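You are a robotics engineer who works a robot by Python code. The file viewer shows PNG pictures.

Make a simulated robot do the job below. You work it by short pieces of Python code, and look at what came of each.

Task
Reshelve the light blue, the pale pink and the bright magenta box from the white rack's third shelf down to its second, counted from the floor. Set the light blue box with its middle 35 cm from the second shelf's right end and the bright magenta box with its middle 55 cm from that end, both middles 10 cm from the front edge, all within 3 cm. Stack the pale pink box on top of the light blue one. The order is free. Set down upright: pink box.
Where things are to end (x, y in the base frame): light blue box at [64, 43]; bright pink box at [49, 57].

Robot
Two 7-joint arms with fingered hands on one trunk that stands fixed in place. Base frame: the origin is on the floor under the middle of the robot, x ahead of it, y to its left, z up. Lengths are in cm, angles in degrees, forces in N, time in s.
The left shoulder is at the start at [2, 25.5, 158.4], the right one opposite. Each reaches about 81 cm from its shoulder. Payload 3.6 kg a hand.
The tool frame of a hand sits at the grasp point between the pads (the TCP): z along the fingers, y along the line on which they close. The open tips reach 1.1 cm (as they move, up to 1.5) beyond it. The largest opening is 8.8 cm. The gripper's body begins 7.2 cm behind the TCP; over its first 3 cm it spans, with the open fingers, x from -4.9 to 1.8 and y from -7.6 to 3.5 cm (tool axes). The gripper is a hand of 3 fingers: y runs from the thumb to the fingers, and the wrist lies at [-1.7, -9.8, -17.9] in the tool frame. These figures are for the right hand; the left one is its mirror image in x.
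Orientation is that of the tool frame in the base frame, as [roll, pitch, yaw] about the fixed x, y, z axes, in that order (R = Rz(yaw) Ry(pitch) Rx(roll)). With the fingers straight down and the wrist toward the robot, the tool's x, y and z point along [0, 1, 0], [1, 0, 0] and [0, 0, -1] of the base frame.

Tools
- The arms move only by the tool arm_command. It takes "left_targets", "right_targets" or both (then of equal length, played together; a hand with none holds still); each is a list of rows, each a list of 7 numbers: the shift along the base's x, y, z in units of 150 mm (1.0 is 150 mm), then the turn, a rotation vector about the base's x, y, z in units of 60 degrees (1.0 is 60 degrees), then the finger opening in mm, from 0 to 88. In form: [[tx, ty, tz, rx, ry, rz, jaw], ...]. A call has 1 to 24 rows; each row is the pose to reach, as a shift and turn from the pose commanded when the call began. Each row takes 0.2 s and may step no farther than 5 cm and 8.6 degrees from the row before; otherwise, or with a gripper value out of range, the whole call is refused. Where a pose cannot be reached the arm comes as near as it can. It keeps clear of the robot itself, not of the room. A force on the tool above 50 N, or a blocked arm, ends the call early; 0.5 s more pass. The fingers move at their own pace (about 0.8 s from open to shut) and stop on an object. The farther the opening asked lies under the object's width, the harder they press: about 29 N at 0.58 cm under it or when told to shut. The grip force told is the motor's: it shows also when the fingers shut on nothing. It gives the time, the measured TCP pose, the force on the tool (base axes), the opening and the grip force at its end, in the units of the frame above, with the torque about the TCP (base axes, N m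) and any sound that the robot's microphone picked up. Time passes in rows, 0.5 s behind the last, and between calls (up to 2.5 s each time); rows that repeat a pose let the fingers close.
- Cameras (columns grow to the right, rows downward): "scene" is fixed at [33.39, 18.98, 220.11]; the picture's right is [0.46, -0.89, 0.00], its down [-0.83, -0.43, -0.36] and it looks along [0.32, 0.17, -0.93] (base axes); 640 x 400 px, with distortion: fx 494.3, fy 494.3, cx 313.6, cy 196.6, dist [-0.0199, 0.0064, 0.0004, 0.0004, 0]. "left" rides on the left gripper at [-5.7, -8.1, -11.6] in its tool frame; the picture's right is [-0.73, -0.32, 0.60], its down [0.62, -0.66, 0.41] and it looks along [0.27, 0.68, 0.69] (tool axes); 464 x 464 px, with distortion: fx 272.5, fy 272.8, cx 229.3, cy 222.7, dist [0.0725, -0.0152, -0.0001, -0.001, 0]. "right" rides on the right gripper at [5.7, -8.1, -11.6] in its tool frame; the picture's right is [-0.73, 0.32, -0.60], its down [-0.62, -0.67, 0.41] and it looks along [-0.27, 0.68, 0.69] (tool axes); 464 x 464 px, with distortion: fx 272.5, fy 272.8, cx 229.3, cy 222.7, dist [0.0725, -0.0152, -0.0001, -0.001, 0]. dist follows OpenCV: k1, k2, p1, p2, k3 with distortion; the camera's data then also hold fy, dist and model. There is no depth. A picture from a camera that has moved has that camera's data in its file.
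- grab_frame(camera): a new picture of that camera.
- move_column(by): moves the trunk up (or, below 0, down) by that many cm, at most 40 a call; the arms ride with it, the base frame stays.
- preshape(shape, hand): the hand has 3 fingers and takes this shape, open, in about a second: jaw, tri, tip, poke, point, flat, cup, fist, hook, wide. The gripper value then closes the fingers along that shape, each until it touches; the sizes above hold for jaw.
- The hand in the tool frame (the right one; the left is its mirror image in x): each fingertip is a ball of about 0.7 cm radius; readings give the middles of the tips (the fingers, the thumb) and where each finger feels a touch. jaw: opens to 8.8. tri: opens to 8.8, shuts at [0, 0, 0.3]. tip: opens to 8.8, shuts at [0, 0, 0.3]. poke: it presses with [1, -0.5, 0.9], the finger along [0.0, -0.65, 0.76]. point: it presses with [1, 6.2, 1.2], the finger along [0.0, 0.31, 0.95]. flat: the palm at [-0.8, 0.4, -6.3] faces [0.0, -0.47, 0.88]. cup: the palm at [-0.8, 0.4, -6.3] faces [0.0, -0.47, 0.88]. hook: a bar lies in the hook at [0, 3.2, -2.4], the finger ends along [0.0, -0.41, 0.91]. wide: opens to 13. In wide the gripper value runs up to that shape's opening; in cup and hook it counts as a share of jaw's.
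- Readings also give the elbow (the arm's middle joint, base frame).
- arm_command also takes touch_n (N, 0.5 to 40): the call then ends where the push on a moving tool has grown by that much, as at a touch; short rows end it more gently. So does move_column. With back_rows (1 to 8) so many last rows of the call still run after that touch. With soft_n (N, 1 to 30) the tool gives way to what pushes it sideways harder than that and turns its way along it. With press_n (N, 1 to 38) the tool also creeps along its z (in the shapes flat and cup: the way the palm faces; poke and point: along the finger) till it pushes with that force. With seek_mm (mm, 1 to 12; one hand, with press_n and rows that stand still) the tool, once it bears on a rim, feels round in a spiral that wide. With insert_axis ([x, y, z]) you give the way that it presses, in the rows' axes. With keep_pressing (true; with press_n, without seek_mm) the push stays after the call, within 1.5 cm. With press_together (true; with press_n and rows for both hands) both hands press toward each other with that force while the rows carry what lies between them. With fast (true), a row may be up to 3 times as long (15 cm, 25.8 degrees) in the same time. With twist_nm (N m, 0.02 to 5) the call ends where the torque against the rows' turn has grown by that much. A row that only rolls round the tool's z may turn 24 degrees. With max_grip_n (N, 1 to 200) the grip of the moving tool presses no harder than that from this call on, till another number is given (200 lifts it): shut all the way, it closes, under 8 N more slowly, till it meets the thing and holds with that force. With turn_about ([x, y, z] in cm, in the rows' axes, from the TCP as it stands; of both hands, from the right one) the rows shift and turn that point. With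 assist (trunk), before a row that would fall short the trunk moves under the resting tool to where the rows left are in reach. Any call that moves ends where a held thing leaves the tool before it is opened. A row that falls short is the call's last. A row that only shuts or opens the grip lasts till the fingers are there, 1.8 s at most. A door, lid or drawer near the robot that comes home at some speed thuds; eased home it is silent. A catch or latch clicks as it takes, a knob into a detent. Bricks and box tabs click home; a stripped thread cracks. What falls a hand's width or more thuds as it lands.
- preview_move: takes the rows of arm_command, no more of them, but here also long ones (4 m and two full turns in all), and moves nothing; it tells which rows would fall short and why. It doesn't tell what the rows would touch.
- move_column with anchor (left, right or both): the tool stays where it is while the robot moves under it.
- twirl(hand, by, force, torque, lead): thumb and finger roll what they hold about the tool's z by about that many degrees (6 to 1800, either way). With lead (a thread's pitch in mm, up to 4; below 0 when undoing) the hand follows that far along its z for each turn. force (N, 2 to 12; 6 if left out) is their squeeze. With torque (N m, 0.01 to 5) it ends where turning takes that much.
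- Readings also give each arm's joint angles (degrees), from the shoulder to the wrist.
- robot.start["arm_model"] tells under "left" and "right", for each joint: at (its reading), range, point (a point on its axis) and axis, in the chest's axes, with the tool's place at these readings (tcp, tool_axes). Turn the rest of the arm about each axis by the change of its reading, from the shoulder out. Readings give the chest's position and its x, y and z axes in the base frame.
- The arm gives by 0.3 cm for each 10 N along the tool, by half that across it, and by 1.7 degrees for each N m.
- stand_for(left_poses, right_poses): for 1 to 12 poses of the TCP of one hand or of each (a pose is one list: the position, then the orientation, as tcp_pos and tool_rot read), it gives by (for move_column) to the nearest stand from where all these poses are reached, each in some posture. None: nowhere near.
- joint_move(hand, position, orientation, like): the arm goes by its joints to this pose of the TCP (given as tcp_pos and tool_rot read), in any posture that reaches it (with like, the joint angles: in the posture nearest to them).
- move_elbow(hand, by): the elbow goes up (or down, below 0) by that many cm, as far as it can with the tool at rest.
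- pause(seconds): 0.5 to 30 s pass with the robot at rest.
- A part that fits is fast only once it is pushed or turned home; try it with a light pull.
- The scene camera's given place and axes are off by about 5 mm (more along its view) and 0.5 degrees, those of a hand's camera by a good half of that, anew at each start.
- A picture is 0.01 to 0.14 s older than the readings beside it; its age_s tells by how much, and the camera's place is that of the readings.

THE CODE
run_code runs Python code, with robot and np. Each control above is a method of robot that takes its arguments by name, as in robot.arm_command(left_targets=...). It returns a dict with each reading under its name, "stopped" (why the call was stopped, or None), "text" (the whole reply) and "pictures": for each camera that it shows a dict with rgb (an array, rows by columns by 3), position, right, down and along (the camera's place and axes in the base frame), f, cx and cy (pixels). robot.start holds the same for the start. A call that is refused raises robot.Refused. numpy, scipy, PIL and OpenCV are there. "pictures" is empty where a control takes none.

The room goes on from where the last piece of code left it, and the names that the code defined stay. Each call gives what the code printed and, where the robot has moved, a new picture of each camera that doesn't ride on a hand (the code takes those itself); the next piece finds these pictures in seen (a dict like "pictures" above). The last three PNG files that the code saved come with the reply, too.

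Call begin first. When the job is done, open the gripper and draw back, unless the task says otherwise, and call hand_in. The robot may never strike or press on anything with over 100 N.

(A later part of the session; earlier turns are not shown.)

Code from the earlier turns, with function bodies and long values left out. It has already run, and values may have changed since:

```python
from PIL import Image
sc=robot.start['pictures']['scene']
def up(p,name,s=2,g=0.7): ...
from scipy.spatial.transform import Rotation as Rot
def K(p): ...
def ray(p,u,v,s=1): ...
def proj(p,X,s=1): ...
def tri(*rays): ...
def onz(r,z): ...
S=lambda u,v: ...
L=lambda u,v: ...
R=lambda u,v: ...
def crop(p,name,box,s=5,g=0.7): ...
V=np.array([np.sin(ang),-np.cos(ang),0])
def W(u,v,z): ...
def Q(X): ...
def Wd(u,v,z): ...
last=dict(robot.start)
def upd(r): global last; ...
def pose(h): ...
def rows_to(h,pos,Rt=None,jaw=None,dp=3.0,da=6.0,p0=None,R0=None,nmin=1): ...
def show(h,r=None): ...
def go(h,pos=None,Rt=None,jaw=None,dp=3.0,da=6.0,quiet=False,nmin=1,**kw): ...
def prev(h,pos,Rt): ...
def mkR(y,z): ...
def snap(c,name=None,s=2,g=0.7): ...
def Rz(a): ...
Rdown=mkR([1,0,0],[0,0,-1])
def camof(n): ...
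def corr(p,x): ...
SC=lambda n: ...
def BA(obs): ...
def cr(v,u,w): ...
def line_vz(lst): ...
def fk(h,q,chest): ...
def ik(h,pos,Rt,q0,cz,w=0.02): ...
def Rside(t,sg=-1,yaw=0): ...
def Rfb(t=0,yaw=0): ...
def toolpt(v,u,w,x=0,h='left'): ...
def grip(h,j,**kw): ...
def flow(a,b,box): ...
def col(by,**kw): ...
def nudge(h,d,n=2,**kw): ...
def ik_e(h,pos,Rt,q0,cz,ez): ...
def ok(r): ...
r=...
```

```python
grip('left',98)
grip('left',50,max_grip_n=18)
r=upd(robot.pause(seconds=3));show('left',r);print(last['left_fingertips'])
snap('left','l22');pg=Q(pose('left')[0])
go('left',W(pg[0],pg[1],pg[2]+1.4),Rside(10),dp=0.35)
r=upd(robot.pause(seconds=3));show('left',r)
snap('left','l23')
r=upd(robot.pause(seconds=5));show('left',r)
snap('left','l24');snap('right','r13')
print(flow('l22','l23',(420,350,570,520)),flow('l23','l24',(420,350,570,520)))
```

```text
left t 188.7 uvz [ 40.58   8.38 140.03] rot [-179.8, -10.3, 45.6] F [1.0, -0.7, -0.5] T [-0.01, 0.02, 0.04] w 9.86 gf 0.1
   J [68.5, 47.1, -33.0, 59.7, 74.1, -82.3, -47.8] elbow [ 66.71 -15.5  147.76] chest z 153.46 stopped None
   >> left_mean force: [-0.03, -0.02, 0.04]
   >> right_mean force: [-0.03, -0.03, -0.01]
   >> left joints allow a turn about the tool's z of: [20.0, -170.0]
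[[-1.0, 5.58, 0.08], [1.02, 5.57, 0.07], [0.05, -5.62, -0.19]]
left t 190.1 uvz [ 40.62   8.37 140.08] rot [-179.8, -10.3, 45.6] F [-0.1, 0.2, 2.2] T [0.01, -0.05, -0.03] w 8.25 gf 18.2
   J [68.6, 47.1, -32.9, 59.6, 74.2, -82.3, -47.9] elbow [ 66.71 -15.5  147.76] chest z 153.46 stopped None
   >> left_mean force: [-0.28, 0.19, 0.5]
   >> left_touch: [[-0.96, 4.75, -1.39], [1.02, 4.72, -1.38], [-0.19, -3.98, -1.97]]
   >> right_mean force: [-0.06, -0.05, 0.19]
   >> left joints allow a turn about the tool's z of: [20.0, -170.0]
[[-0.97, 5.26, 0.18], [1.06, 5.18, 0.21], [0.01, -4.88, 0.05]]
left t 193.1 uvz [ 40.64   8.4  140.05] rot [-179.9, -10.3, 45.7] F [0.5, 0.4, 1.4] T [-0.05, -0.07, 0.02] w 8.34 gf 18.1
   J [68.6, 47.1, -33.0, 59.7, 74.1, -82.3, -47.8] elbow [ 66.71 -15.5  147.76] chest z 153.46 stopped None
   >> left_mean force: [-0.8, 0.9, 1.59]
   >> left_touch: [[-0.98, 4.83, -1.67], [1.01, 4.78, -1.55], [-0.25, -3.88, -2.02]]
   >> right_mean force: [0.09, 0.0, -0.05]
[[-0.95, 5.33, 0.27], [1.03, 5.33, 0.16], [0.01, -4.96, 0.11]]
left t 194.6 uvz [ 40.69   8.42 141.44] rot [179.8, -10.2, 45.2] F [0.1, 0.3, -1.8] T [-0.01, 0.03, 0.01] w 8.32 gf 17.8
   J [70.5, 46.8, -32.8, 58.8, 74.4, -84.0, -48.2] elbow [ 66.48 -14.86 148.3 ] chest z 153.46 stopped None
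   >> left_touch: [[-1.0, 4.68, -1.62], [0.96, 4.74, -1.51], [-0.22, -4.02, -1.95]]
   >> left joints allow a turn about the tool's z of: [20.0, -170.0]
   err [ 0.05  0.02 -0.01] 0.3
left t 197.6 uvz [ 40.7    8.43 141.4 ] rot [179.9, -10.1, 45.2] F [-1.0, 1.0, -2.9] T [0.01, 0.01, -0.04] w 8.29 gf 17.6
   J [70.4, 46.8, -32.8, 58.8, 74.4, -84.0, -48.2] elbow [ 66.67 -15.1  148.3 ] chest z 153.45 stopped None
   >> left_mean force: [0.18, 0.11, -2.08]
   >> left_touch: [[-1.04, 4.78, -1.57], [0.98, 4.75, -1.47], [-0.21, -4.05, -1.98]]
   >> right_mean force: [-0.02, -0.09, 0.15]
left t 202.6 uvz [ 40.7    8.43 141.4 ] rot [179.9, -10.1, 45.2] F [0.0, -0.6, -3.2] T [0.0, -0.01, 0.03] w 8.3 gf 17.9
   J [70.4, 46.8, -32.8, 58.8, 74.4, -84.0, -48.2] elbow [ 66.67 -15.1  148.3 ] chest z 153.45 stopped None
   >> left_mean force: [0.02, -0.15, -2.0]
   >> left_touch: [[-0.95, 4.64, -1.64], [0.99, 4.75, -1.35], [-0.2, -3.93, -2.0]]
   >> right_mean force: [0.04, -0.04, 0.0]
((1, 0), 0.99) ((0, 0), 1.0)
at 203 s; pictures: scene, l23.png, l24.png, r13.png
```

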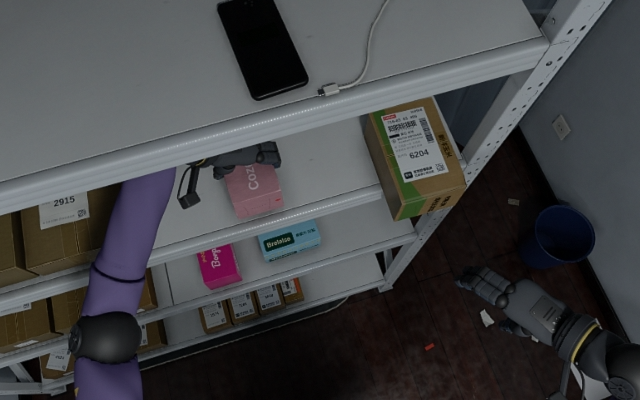

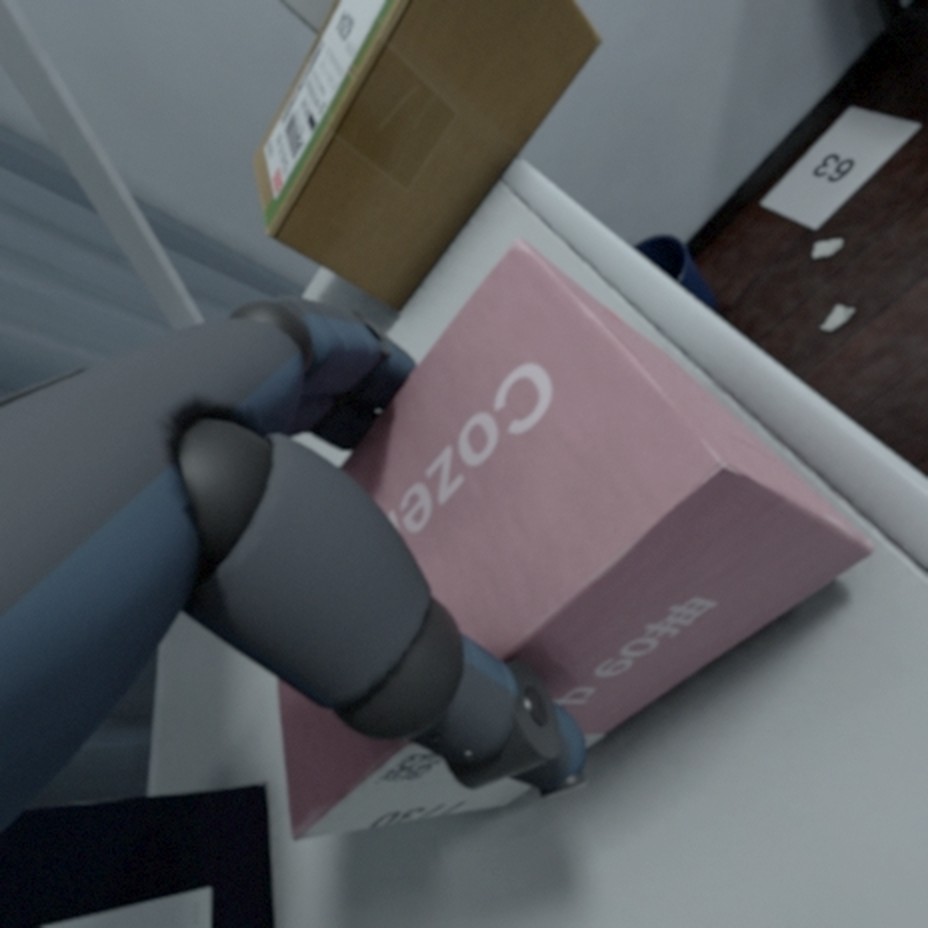

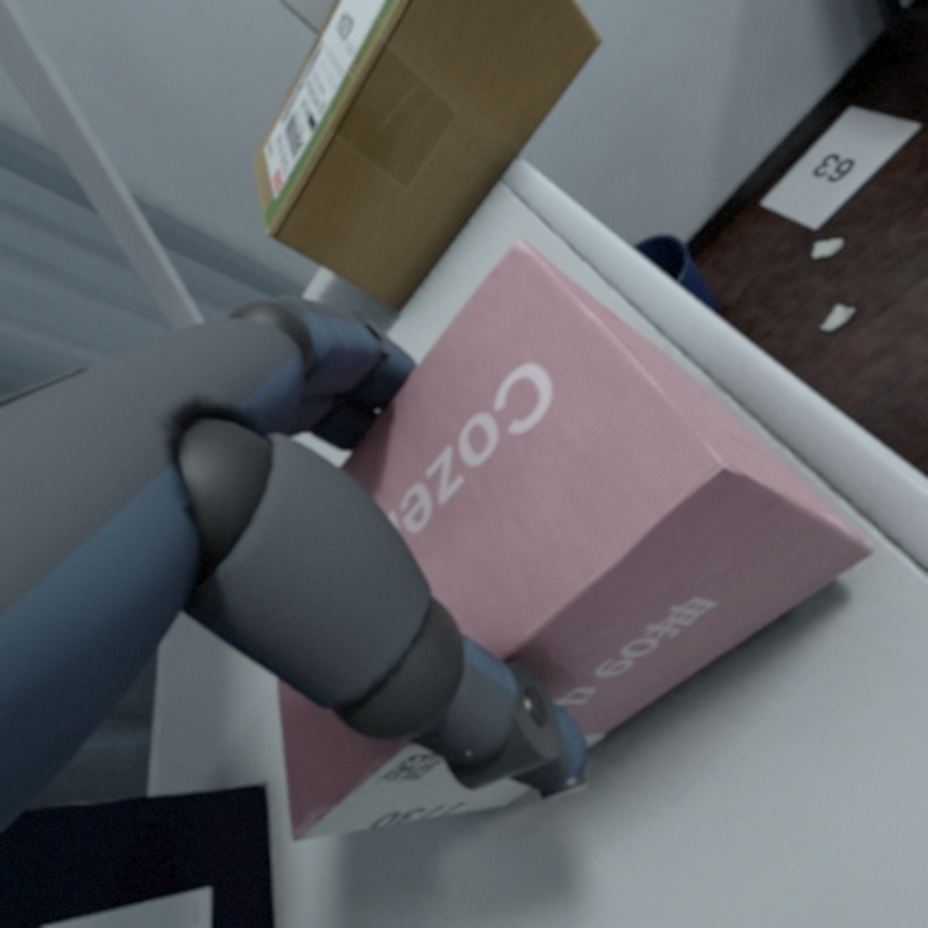

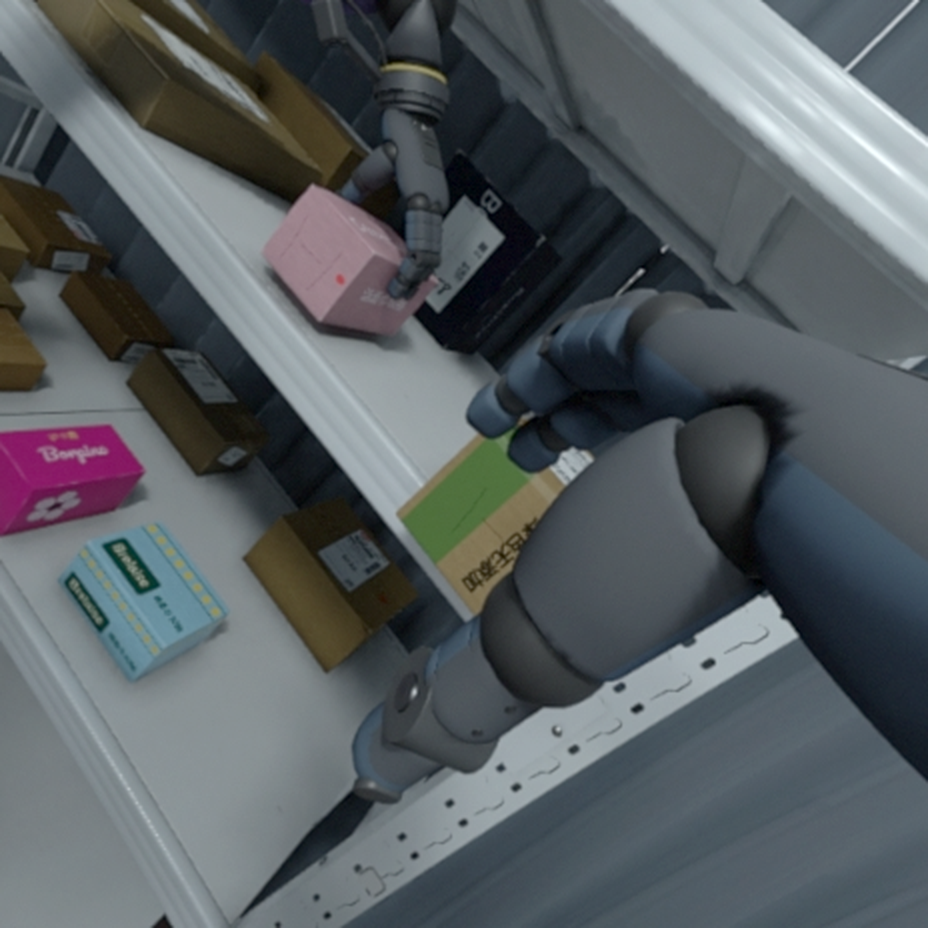

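```python
r=go('left',W(39,-12,141.5),Rside(10),dp=0.9)
if ok(r): r=col(-19)
if ok(r): r=col(-18)
snap('left','l25');snap('right','r13')
prev('left',W(35.3,9.7,102.5),Rside(10,yaw=90))
```

```text
left t 207.6 uvz [ 38.83 -12.14 141.4 ] rot [179.9, -9.9, 45.2] F [0.7, -0.1, -2.4] T [0.05, 0.03, -0.01] w 8.3 gf 18.4
   J [52.0, 56.9, -29.2, 115.3, 73.5, -84.9, -5.1] elbow [ 73.61 -16.61 144.41] chest z 153.45 stopped None
   >> left_touch: [[-0.95, 4.73, -1.57], [0.97, 4.77, -1.42], [-0.24, -3.99, -2.0]]
   >> left joints allow a turn about the tool's z of: [170.0, -160.0]
   err [-0.17 -0.14 -0.1 ] 0.2
left t 210.4 uvz [ 38.96 -12.12 122.64] rot [179.8, -10.1, 45.1] F [0.1, 0.2, -2.2] T [0.03, 0.01, 0.0] w 8.3 gf 18.0
   J [52.5, 58.0, -27.9, 117.3, 74.3, -85.3, -4.2] elbow [ 73.43 -16.   125.37] chest z 134.64 stopped None
   >> left_touch: [[-0.93, 4.72, -1.53], [0.97, 4.66, -1.38], [-0.17, -3.99, -2.05]]
right t 210.4 uvz [ 11.99 -26.09 127.26] rot [154.9, 0.1, 162.2] F [-0.8, 0.3, 0.3] T [-0.01, 0.02, 0.0] w 8.77 gf 0.0
   J [64.3, 8.5, -31.3, 80.8, 72.6, -74.4, -25.8] elbow [  7.84 -63.42 122.65] chest z 134.64 stopped None
[1.45, 0.09, 134.64] [[0.9996, 0.0, -0.0299], [0.0, 1.0, -0.0009], [0.0299, 0.0009, 0.9996]] [-48.7, 27.0]
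left t 213.1 uvz [ 39.01 -12.26 104.64] rot [180.0, -10.0, 45.2] F [0.3, 0.0, -1.9] T [0.01, -0.05, 0.0] w 8.3 gf 17.9
   J [53.1, 63.0, -23.5, 125.3, 77.0, -84.8, -0.2] elbow [ 73.78 -14.36 107.84] chest z 116.62 stopped None
   >> left_touch: [[-0.95, 4.72, -1.58], [0.96, 4.7, -1.39], [-0.22, -3.99, -1.95]]
right t 213.1 uvz [ 12.05 -26.15 109.28] rot [154.9, 0.2, 162.2] F [-0.6, -0.1, 0.5] T [0.0, 0.01, -0.01] w 8.77 gf 0.1
   J [66.1, 10.9, -31.6, 92.2, 71.0, -75.7, -18.7] elbow [  5.22 -62.33 102.9 ] chest z 116.62 stopped None
[5.05, 0.15, 116.62] [[0.992, -0.0001, -0.1262], [0.0, 1.0, -0.0009], [0.1262, 0.0009, 0.992]] [-30.7, 45.0]
every row is in reach
left fingertips at the last pose, as now bent (base frame): [[68.3, 45.9, 101.8], [66.9, 47.3, 102.2], [60.4, 39.2, 102.2]]
at 213 s; pictures: scene, l25.png, r13.png
```

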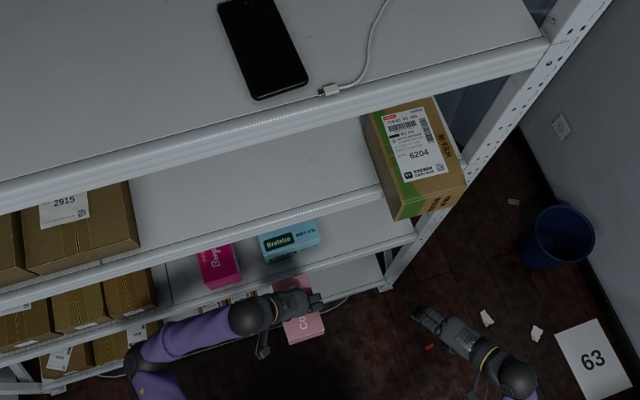

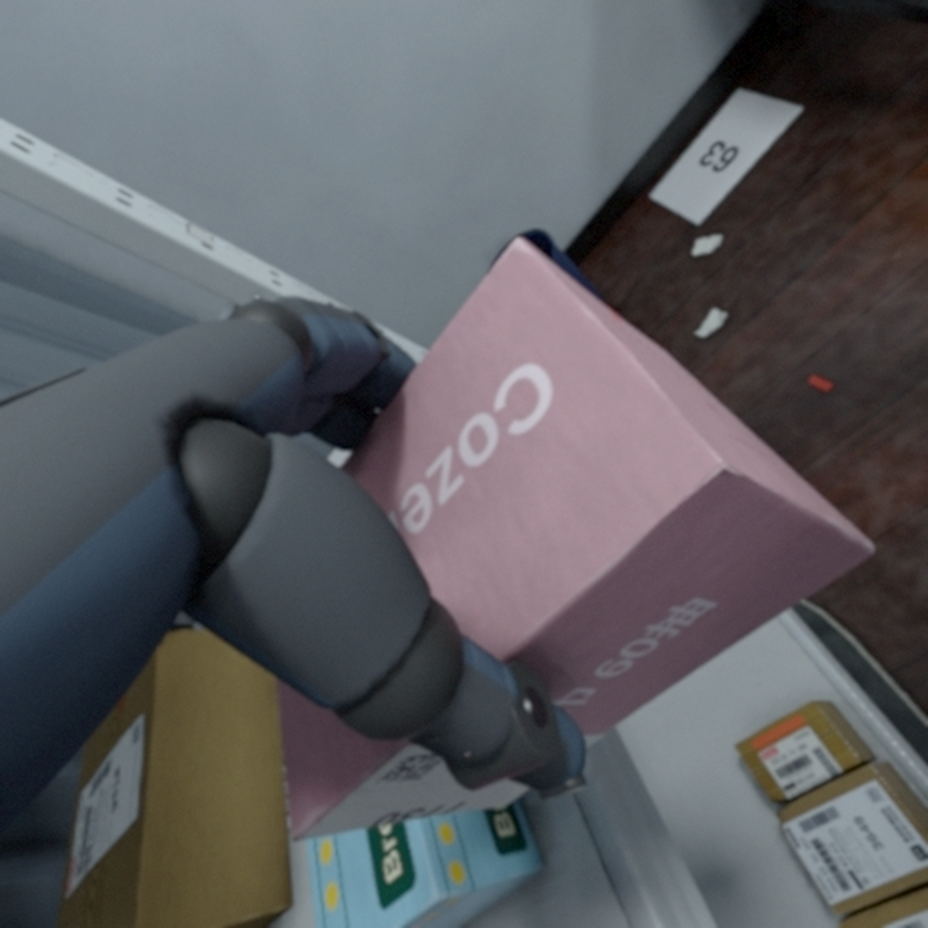

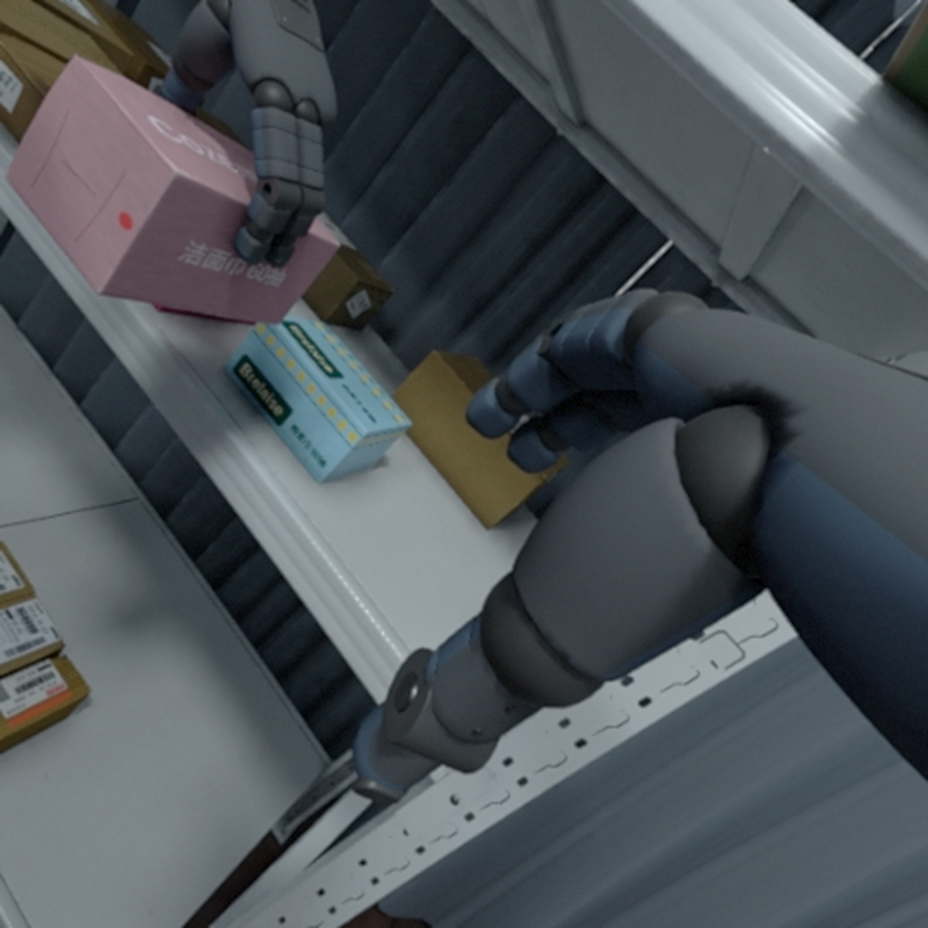

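```python
r=go('left',W(36,4,102.5),Rside(10,yaw=25),dp=1.0,da=3)
if ok(r): r=go('left',W(35.25,9.75,102.0),Rside(10,yaw=91),dp=1.0,da=3)
snap('left','l26');snap('right','r14')
```

```text
left t 216.9 uvz [ 35.91   4.11 102.27] rot [180.0, -10.0, 70.2] F [-0.1, -0.6, -2.3] T [0.0, 0.04, -0.03] w 8.29 gf 17.7
   J [62.9, 52.2, -31.0, 93.4, 57.5, -83.1, -0.8] elbow [ 67.31 -12.91 106.94] chest z 116.55 stopped None
   >> left_touch: [[-1.01, 4.7, -1.57], [0.97, 4.67, -1.43], [-0.18, -4.0, -2.05]]
   >> left joints allow a turn about the tool's z of: [90.0, -170.0]
   err [-0.09  0.11 -0.23] 0.1
left t 222.5 uvz [ 35.33   9.76 102.04] rot [-179.7, -9.9, 136.5] F [1.1, -0.2, -1.5] T [-0.02, -0.01, 0.05] w 8.3 gf 17.8
   J [74.9, 35.1, -39.4, 72.5, 19.1, -105.7, 49.5] elbow [ 57.3  -13.22 108.34] chest z 116.55 stopped None
   >> left_touch: [[-0.96, 4.71, -1.53], [1.02, 4.67, -1.33], [-0.24, -4.01, -1.95]]
   >> left joints allow a turn about the tool's z of: [100.0, -50.0]
   err [0.08 0.01 0.04] 0.4
at 223 s; pictures: scene, l26.png, r14.png
```

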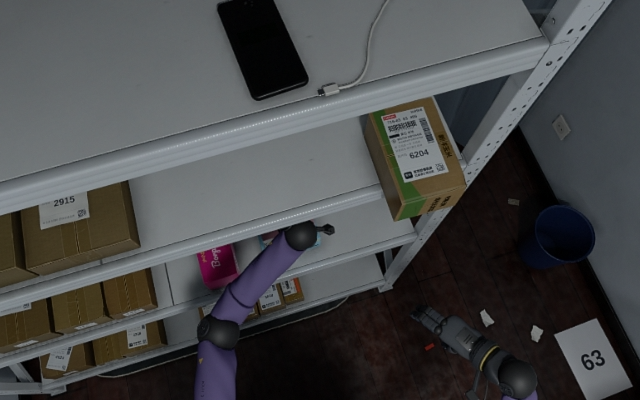

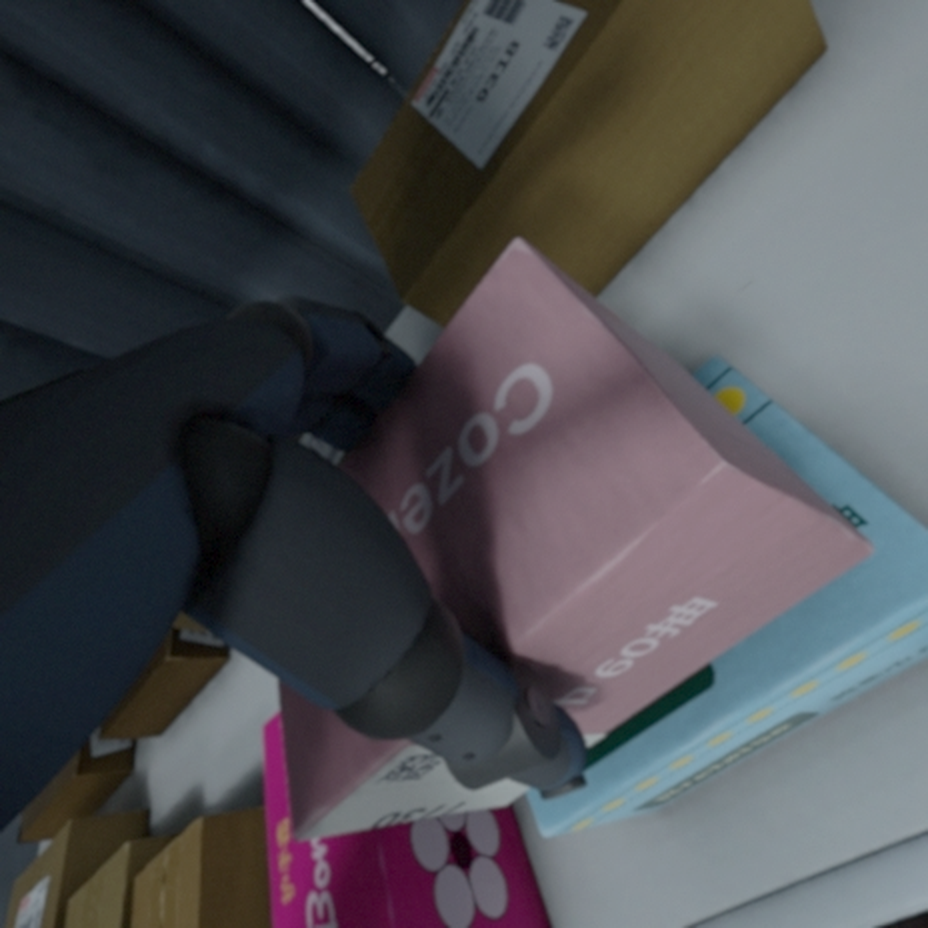

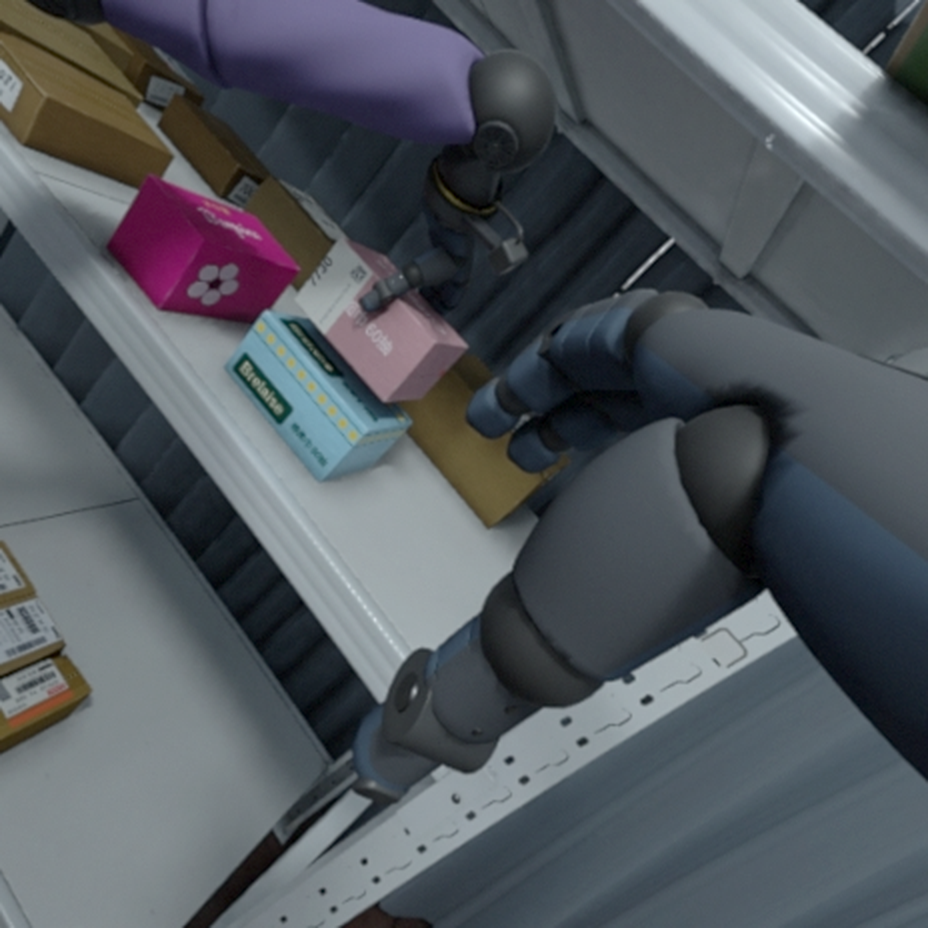

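```python
go('left',W(35.25,9.7,100.6),Rside(10,yaw=90.5),dp=0.4)
r=go('left',W(35.25,9.7,98.5),Rside(10,yaw=90.5),dp=0.15,touch_n=3)
r=upd(robot.pause(seconds=1));show('left',r)
snap('left','l27');snap('right','r14')
```

```text
left t 223.6 uvz [ 35.23   9.82 100.63] rot [179.9, -9.7, 135.9] F [-0.6, 0.1, -1.4] T [0.01, 0.02, 0.02] w 8.3 gf 18.4
   J [73.1, 35.3, -39.4, 73.1, 18.8, -104.0, 50.2] elbow [ 57.44 -13.16 107.79] chest z 116.55 stopped None
   >> left_touch: [[-1.0, 4.76, -1.52], [0.93, 4.7, -1.37], [-0.17, -4.02, -2.02]]
   >> left joints allow a turn about the tool's z of: [100.0, -50.0]
   err [-0.02  0.12  0.03] 0.3
left t 226.3 uvz [35.24  9.58 99.45] rot [179.8, -10.2, 135.9] F [1.5, 0.3, -1.1] T [0.01, 0.0, 0.0] w 8.3 gf 17.9
   J [71.8, 35.2, -39.6, 73.3, 18.3, -103.4, 50.8] elbow [ 57.4  -13.47 106.97] chest z 116.55 stopped stopped in row 11 (left hand): the force on the tool changed by as much as was asked; the commanded pose now lies on the row's line, as far along as the tool got
   >> left_touch: [[-1.05, 4.7, -1.54], [0.97, 4.75, -1.4], [-0.19, -4.05, -2.06]]
   >> left joints allow a turn about the tool's z of: [100.0, -50.0]
   >> stopped in row 11 (left hand): the force on the tool changed by as much as was asked; the commanded pose now lies on the row's line, as far along as the tool got
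   err [-0.01 -0.12  0.95] 0.3
left t 227.3 uvz [35.25  9.58 99.45] rot [179.9, -10.3, 135.9] F [0.6, 0.3, 0.2] T [-0.04, 0.08, -0.01] w 8.3 gf 16.9
   J [71.7, 35.3, -39.6, 73.4, 18.3, -103.5, 50.8] elbow [ 57.42 -13.51 107.32] chest z 116.55 stopped None
   >> left_mean force: [0.55, 0.05, -0.4]
   >> left_touch: [[-1.06, 4.69, -1.53], [1.03, 4.67, -1.42], [-0.18, -3.95, -2.06]]
   >> right_mean force: [0.09, 0.1, 0.0]
at 227 s; pictures: scene, l27.png, r14.png
```

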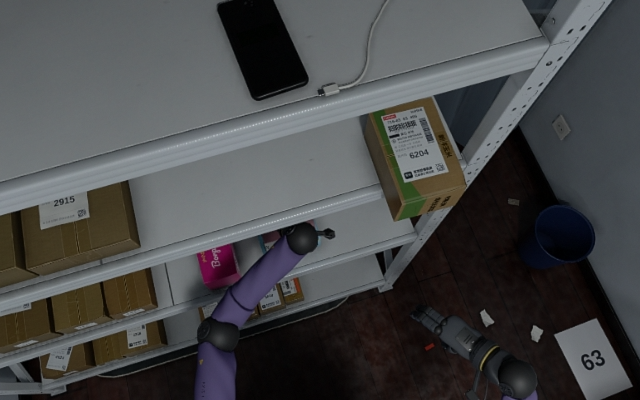

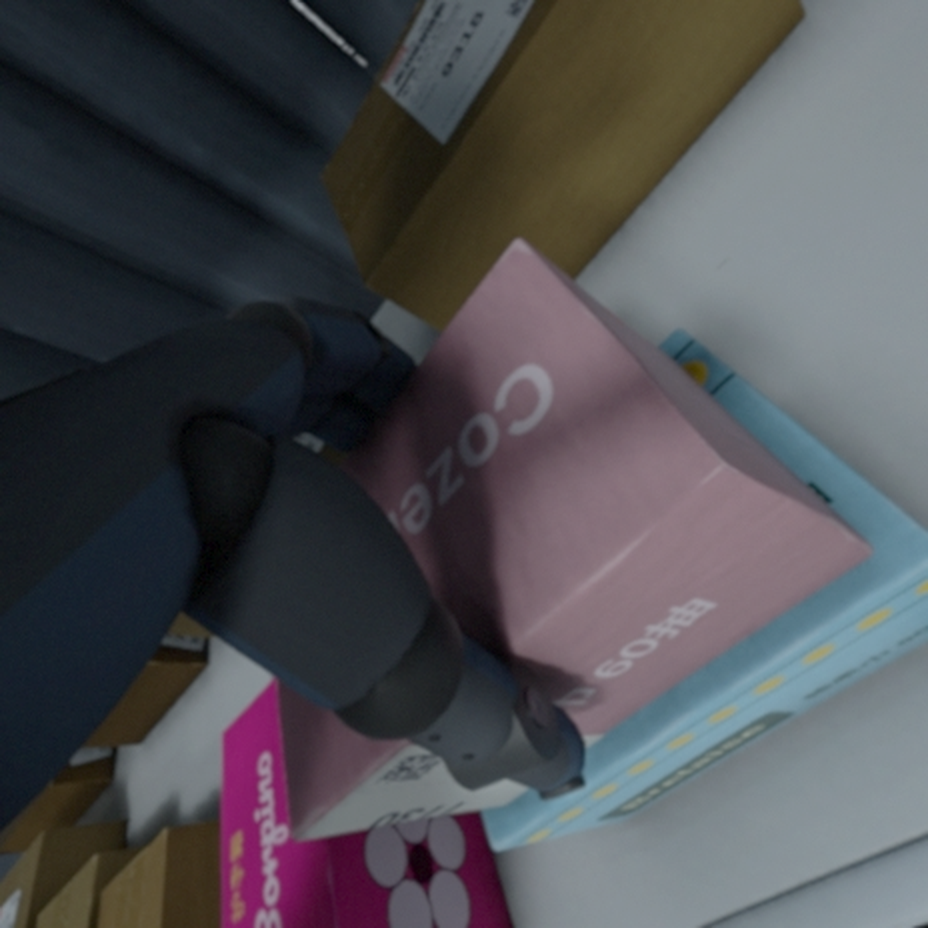

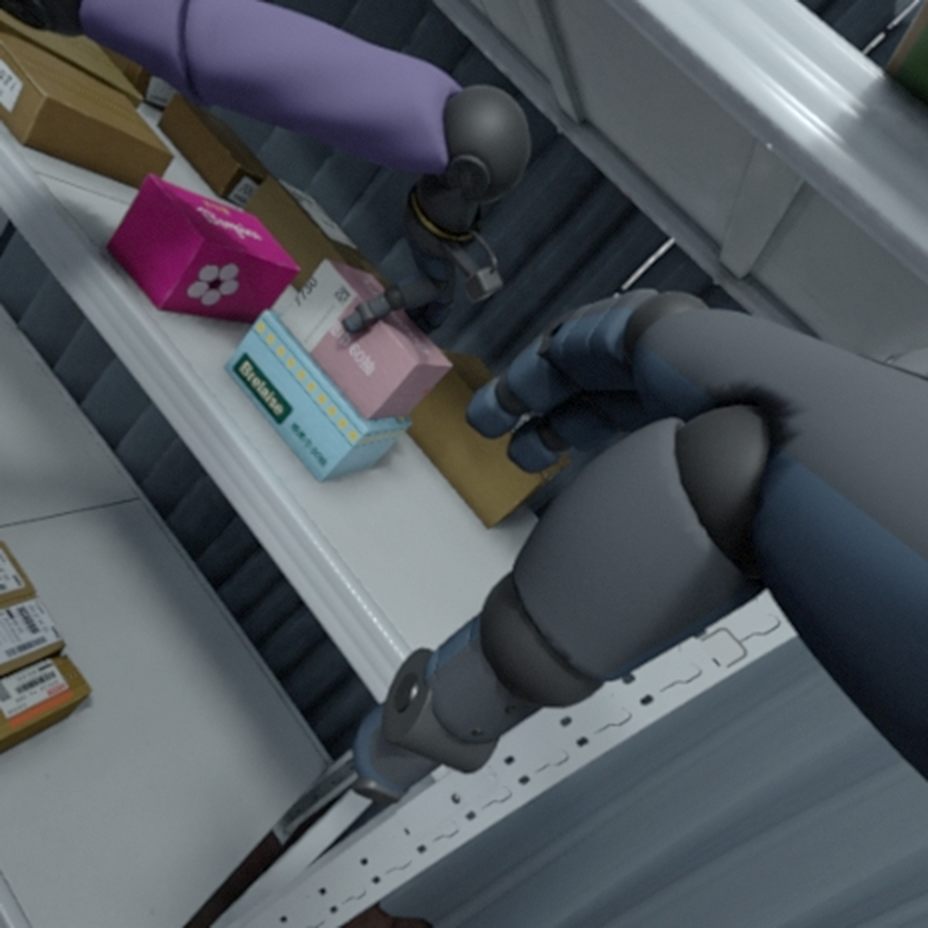

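```python
nudge('left',[0,0,-0.06])
grip('left',100)
grip('left',130)
r=go('left',W(35.25,9.6,103.6),Rside(10,yaw=90.5),dp=0.7)
r=prev('left',W(40,-15,104),Rside(15,yaw=35))
if 'every row' in r['text']: go('left',W(40,-15,104),Rside(15,yaw=35),dp=1.3,da=4)
snap('left','l28');snap('right','r15')
```

```text
left t 228.4 uvz [35.25  9.58 99.45] rot [179.9, -10.3, 135.9] F [0.4, 0.2, -0.5] T [0.0, 0.01, 0.02] w 8.3 gf 17.5
   J [71.7, 35.2, -39.5, 73.4, 18.3, -103.5, 50.8] elbow [ 57.42 -13.51 107.32] chest z 116.55 stopped None
   >> left_mean force: [0.83, 0.12, -0.69]
   >> left_touch: [[-0.92, 4.67, -1.47], [1.03, 4.66, -1.35], [-0.27, -4.04, -1.98]]
   >> right_mean force: [-0.06, 0.25, -0.33]
   >> left joints allow a turn about the tool's z of: [100.0, -50.0]
left t 230.0 uvz [35.11  9.69 99.44] rot [179.8, -10.3, 135.9] F [0.1, 0.8, -0.1] T [0.05, 0.0, -0.01] w 9.84 gf 0.0
   J [71.6, 35.2, -39.6, 73.4, 18.2, -103.3, 50.8] elbow [ 57.76 -13.56 107.24] chest z 116.55 stopped None
   >> left_mean force: [-0.25, -0.15, 0.41]
   >> right_mean force: [0.04, 0.04, -0.06]
   >> left joints allow a turn about the tool's z of: [100.0, -50.0]
[[-1.03, 5.78, -0.01], [0.97, 5.75, -0.01], [-0.03, -5.81, -0.2]]
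left t 231.4 uvz [35.1   9.68 99.45] rot [179.9, -10.2, 135.9] F [0.4, 0.5, 0.0] T [-0.01, -0.01, 0.0] w 12.94 gf 0.0
   J [71.6, 35.2, -39.6, 73.3, 18.2, -103.3, 50.8] elbow [ 57.76 -13.56 107.24] chest z 116.55 stopped None
   >> left_mean force: [0.03, -0.11, 0.02]
   >> right_mean force: [0.06, -0.11, -0.29]
   >> left joints allow a turn about the tool's z of: [100.0, -50.0]
[[-1.01, 7.16, -1.1], [1.01, 7.18, -1.12], [-0.05, -7.2, -1.29]]
left t 233.1 uvz [ 35.26   9.67 103.61] rot [179.9, -10.2, 135.9] F [0.1, 0.3, -0.2] T [0.02, -0.03, 0.0] w 12.94 gf 0.0
   J [76.3, 34.7, -38.9, 72.7, 18.5, -107.0, 48.0] elbow [ 56.9  -12.66 109.09] chest z 116.55 stopped None
   >> left joints allow a turn about the tool's z of: [100.0, -50.0]
   err [0.01 0.07 0.01] 0.2
every row is in reach
left fingertips at the last pose, as now bent (base frame): [[49.8, 26.0, 104.7], [50.2, 27.9, 105.3], [35.8, 29.4, 105.2]]
left t 237.5 uvz [ 40.08 -15.1  104.12] rot [179.8, -14.9, 80.2] F [-0.5, -0.7, 0.2] T [0.01, 0.01, -0.01] w 12.94 gf 0.1
   J [67.2, 60.5, -42.5, 139.7, 55.6, -104.6, 45.7] elbow [ 70.62 -13.09 109.82] chest z 116.57 stopped None
   >> left joints allow a turn about the tool's z of: [230.0, -110.0]
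   err [ 0.08 -0.1   0.12] 0.3
at 238 s; pictures: scene, l28.png, r15.png
```

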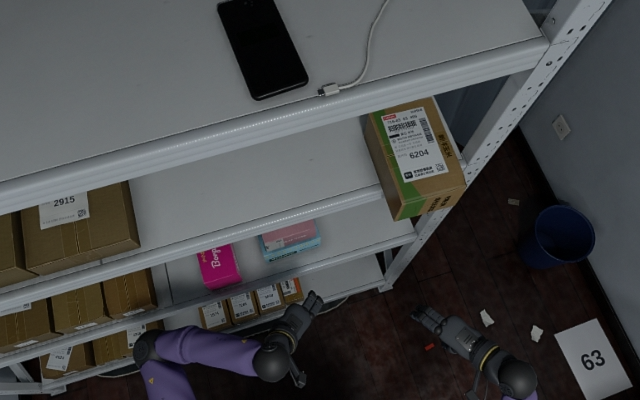

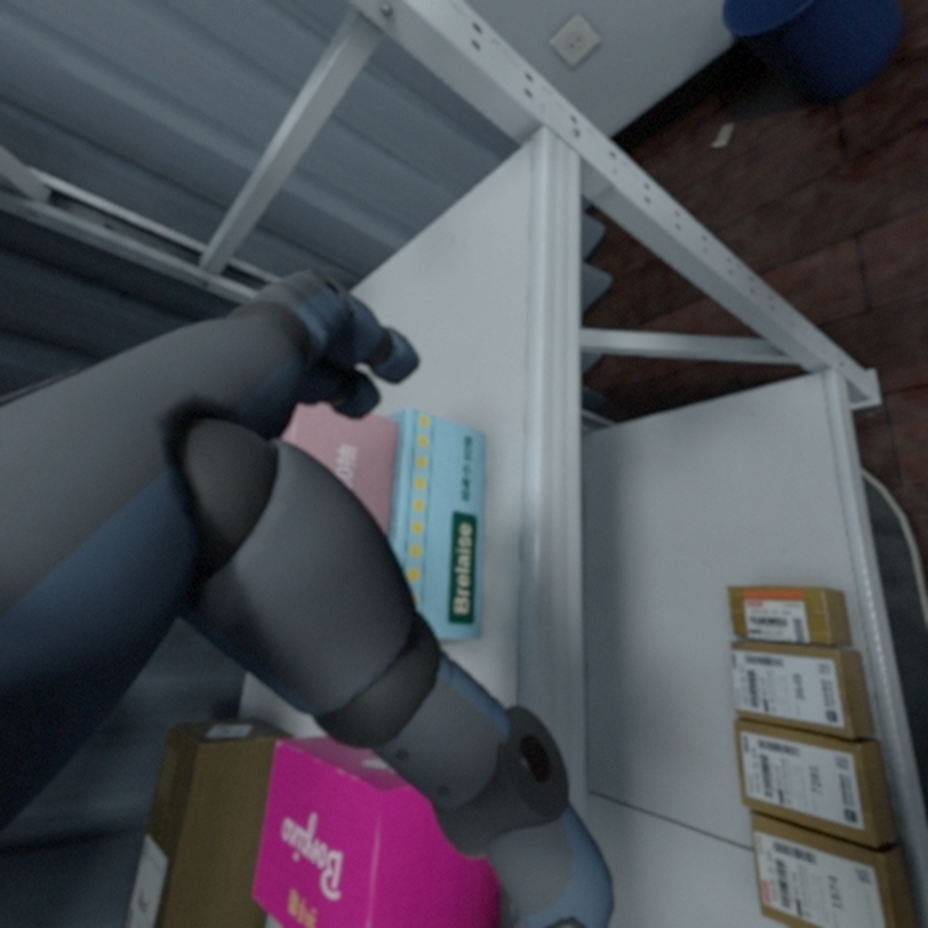

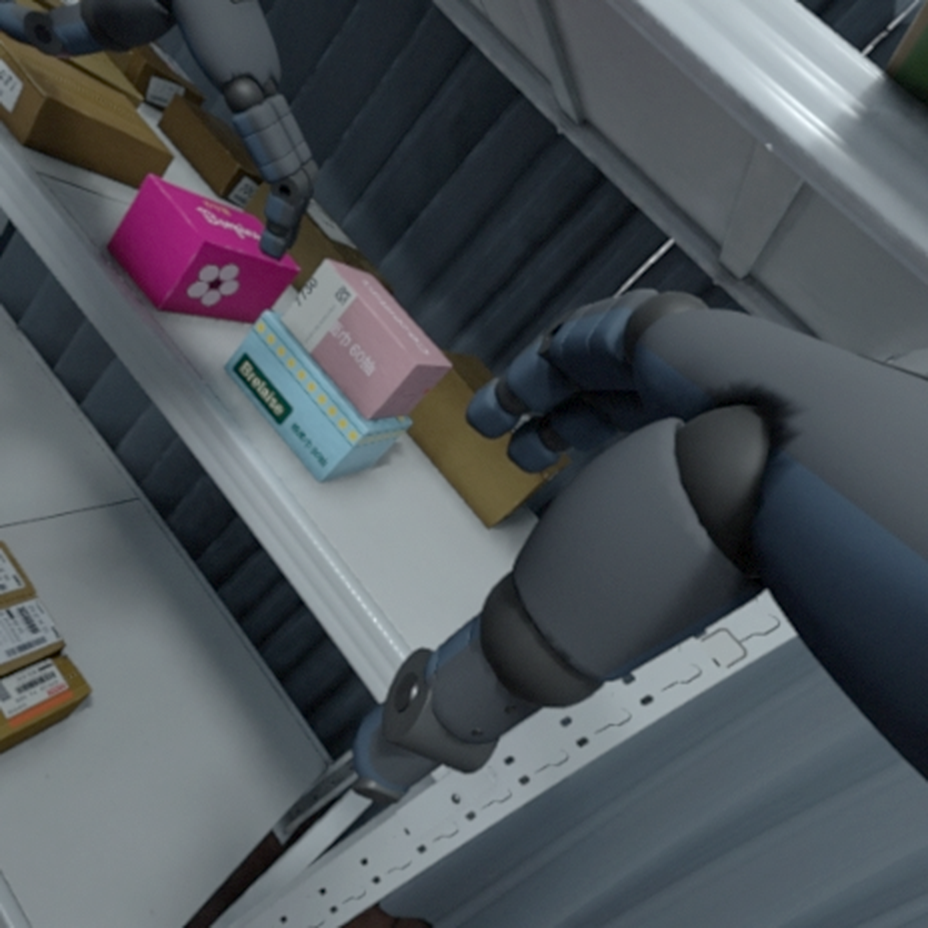

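```python
bl=[onz(cr('l28',*uv),85.7) for uv in [(484,433),(481,636)]]
print('shelf corner',Q(onz(cr('l28',546,127),85.7)),'blue front',Q(np.array(bl)),'middle',(bl[0]+bl[1])/2+5*V)
m=[onz(cr('r15',*uv),85.7) for uv in [(107,246),(157,308)]]
print('magenta front',Q(np.array(m)),'middle',(m[0]+m[1])/2+7.05*V)
print('pink front',[Q(onz(cr('r15',*uv),93.45)) for uv in [(273,310),(369,419)]])
r=col(21)
if ok(r): r=col(20)
p=robot.grab_frame(camera='scene')['pictures']['scene']
a=(255*(sc['rgb']/255.)**.7).astype(np.uint8);b=(255*(p['rgb']/255.)**.7).astype(np.uint8)
d=np.clip(np.abs(a.astype(int)-b)*3,0,255).astype(np.uint8)
Image.fromarray(np.vstack([np.hstack([a,b]),np.hstack([d,d*0])])).save('cmp.png')
```

```text
shelf corner [ 0.75 -0.89 85.7 ] blue front [[27.34  5.22 85.7 ]
 [42.98  4.49 85.7 ]] middle [63.94 42.74 85.7 ]
magenta front [[59.44  2.01 85.7 ]
 [50.74  1.99 85.7 ]] middle [49.21 56.18 85.7 ]
pink front [array([43.24,  5.79, 93.45]), array([28.51,  6.64, 93.45])]
left t 240.6 uvz [ 39.99 -14.92 124.88] rot [-180.0, -14.8, 80.4] F [0.1, 0.1, 0.4] T [0.02, 0.01, 0.0] w 13.0 gf 0.0
   J [57.0, 52.7, -37.7, 131.1, 49.2, -106.4, 37.4] elbow [ 70.41 -15.73 128.24] chest z 137.52 stopped None
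right t 240.6 uvz [ 11.99 -26.07 130.06] rot [155.0, 0.0, 162.1] F [-0.1, 0.2, 0.2] T [-0.02, -0.01, 0.0] w 8.77 gf 0.0
   J [64.3, 8.7, -31.9, 79.7, 73.3, -73.8, -26.4] elbow [  7.95 -63.49 125.86] chest z 137.52 stopped None
[1.24, 0.2, 137.52] [[0.9998, 0.0, -0.0223], [0.0, 1.0, -0.0008], [0.0223, 0.0008, 0.9998]] [-51.8, 23.9]
left t 243.7 uvz [ 40.05 -15.14 144.96] rot [179.9, -14.8, 80.4] F [0.5, -0.4, 0.1] T [0.03, 0.02, 0.03] w 13.0 gf 0.0
   J [52.2, 48.4, -32.5, 129.8, 45.7, -109.4, 33.3] elbow [ 69.28 -16.63 146.39] chest z 157.58 stopped None
right t 243.7 uvz [ 12.16 -26.02 150.03] rot [155.0, 0.0, 162.1] F [0.1, 0.2, 0.0] T [0.02, 0.02, -0.02] w 8.77 gf 0.1
   J [63.3, 7.1, -30.1, 77.4, 72.2, -74.7, -28.4] elbow [  8.65 -63.54 146.  ] chest z 157.58 stopped None
[0.49, 0.12, 157.58] [[1.0, 0.0, -0.0034], [0.0, 1.0, -0.0008], [0.0034, 0.0008, 1.0]] [-71.8, 3.9]
at 244 s; pictures: scene, cmp.png
```

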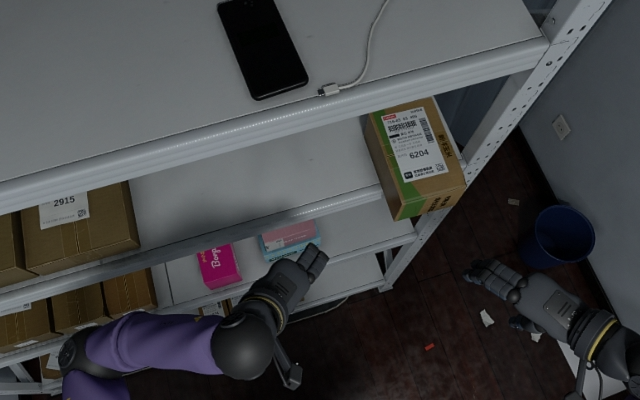

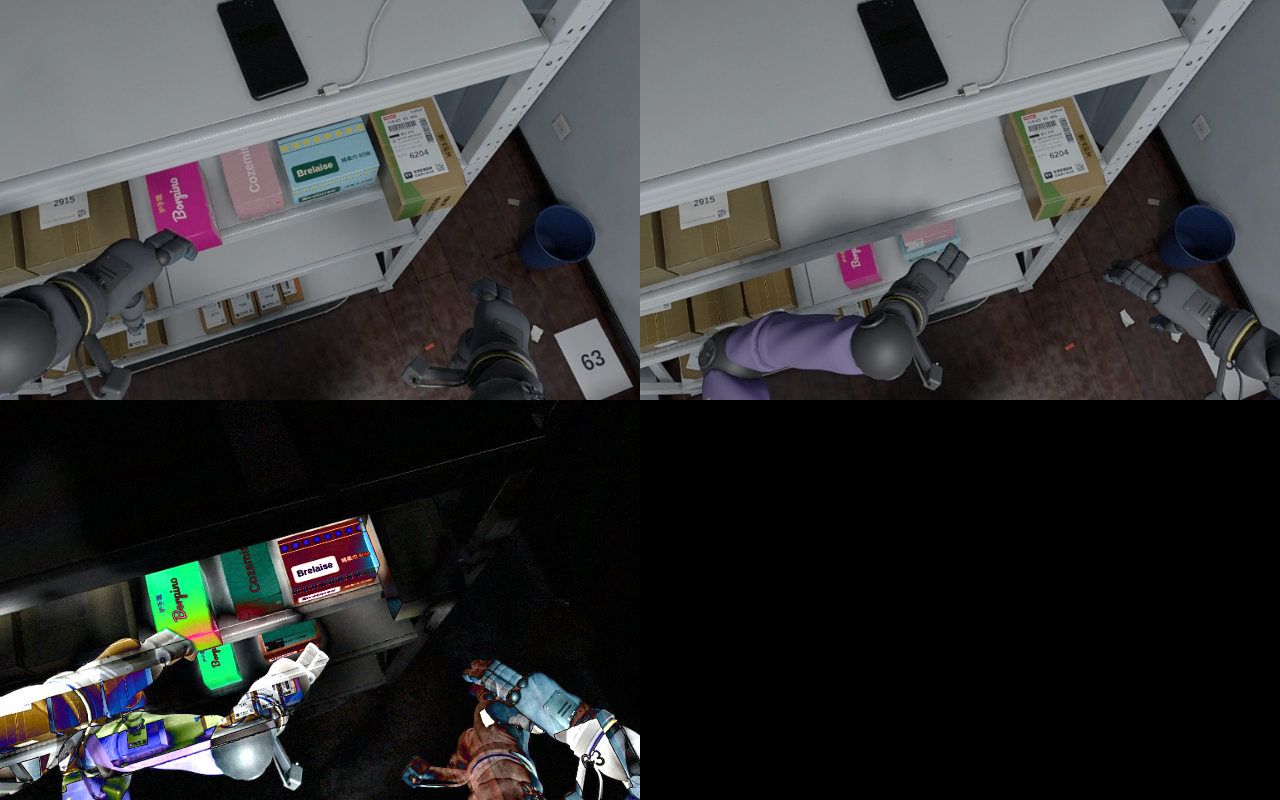

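Request:
hand_in()

```text
Handed in.
```

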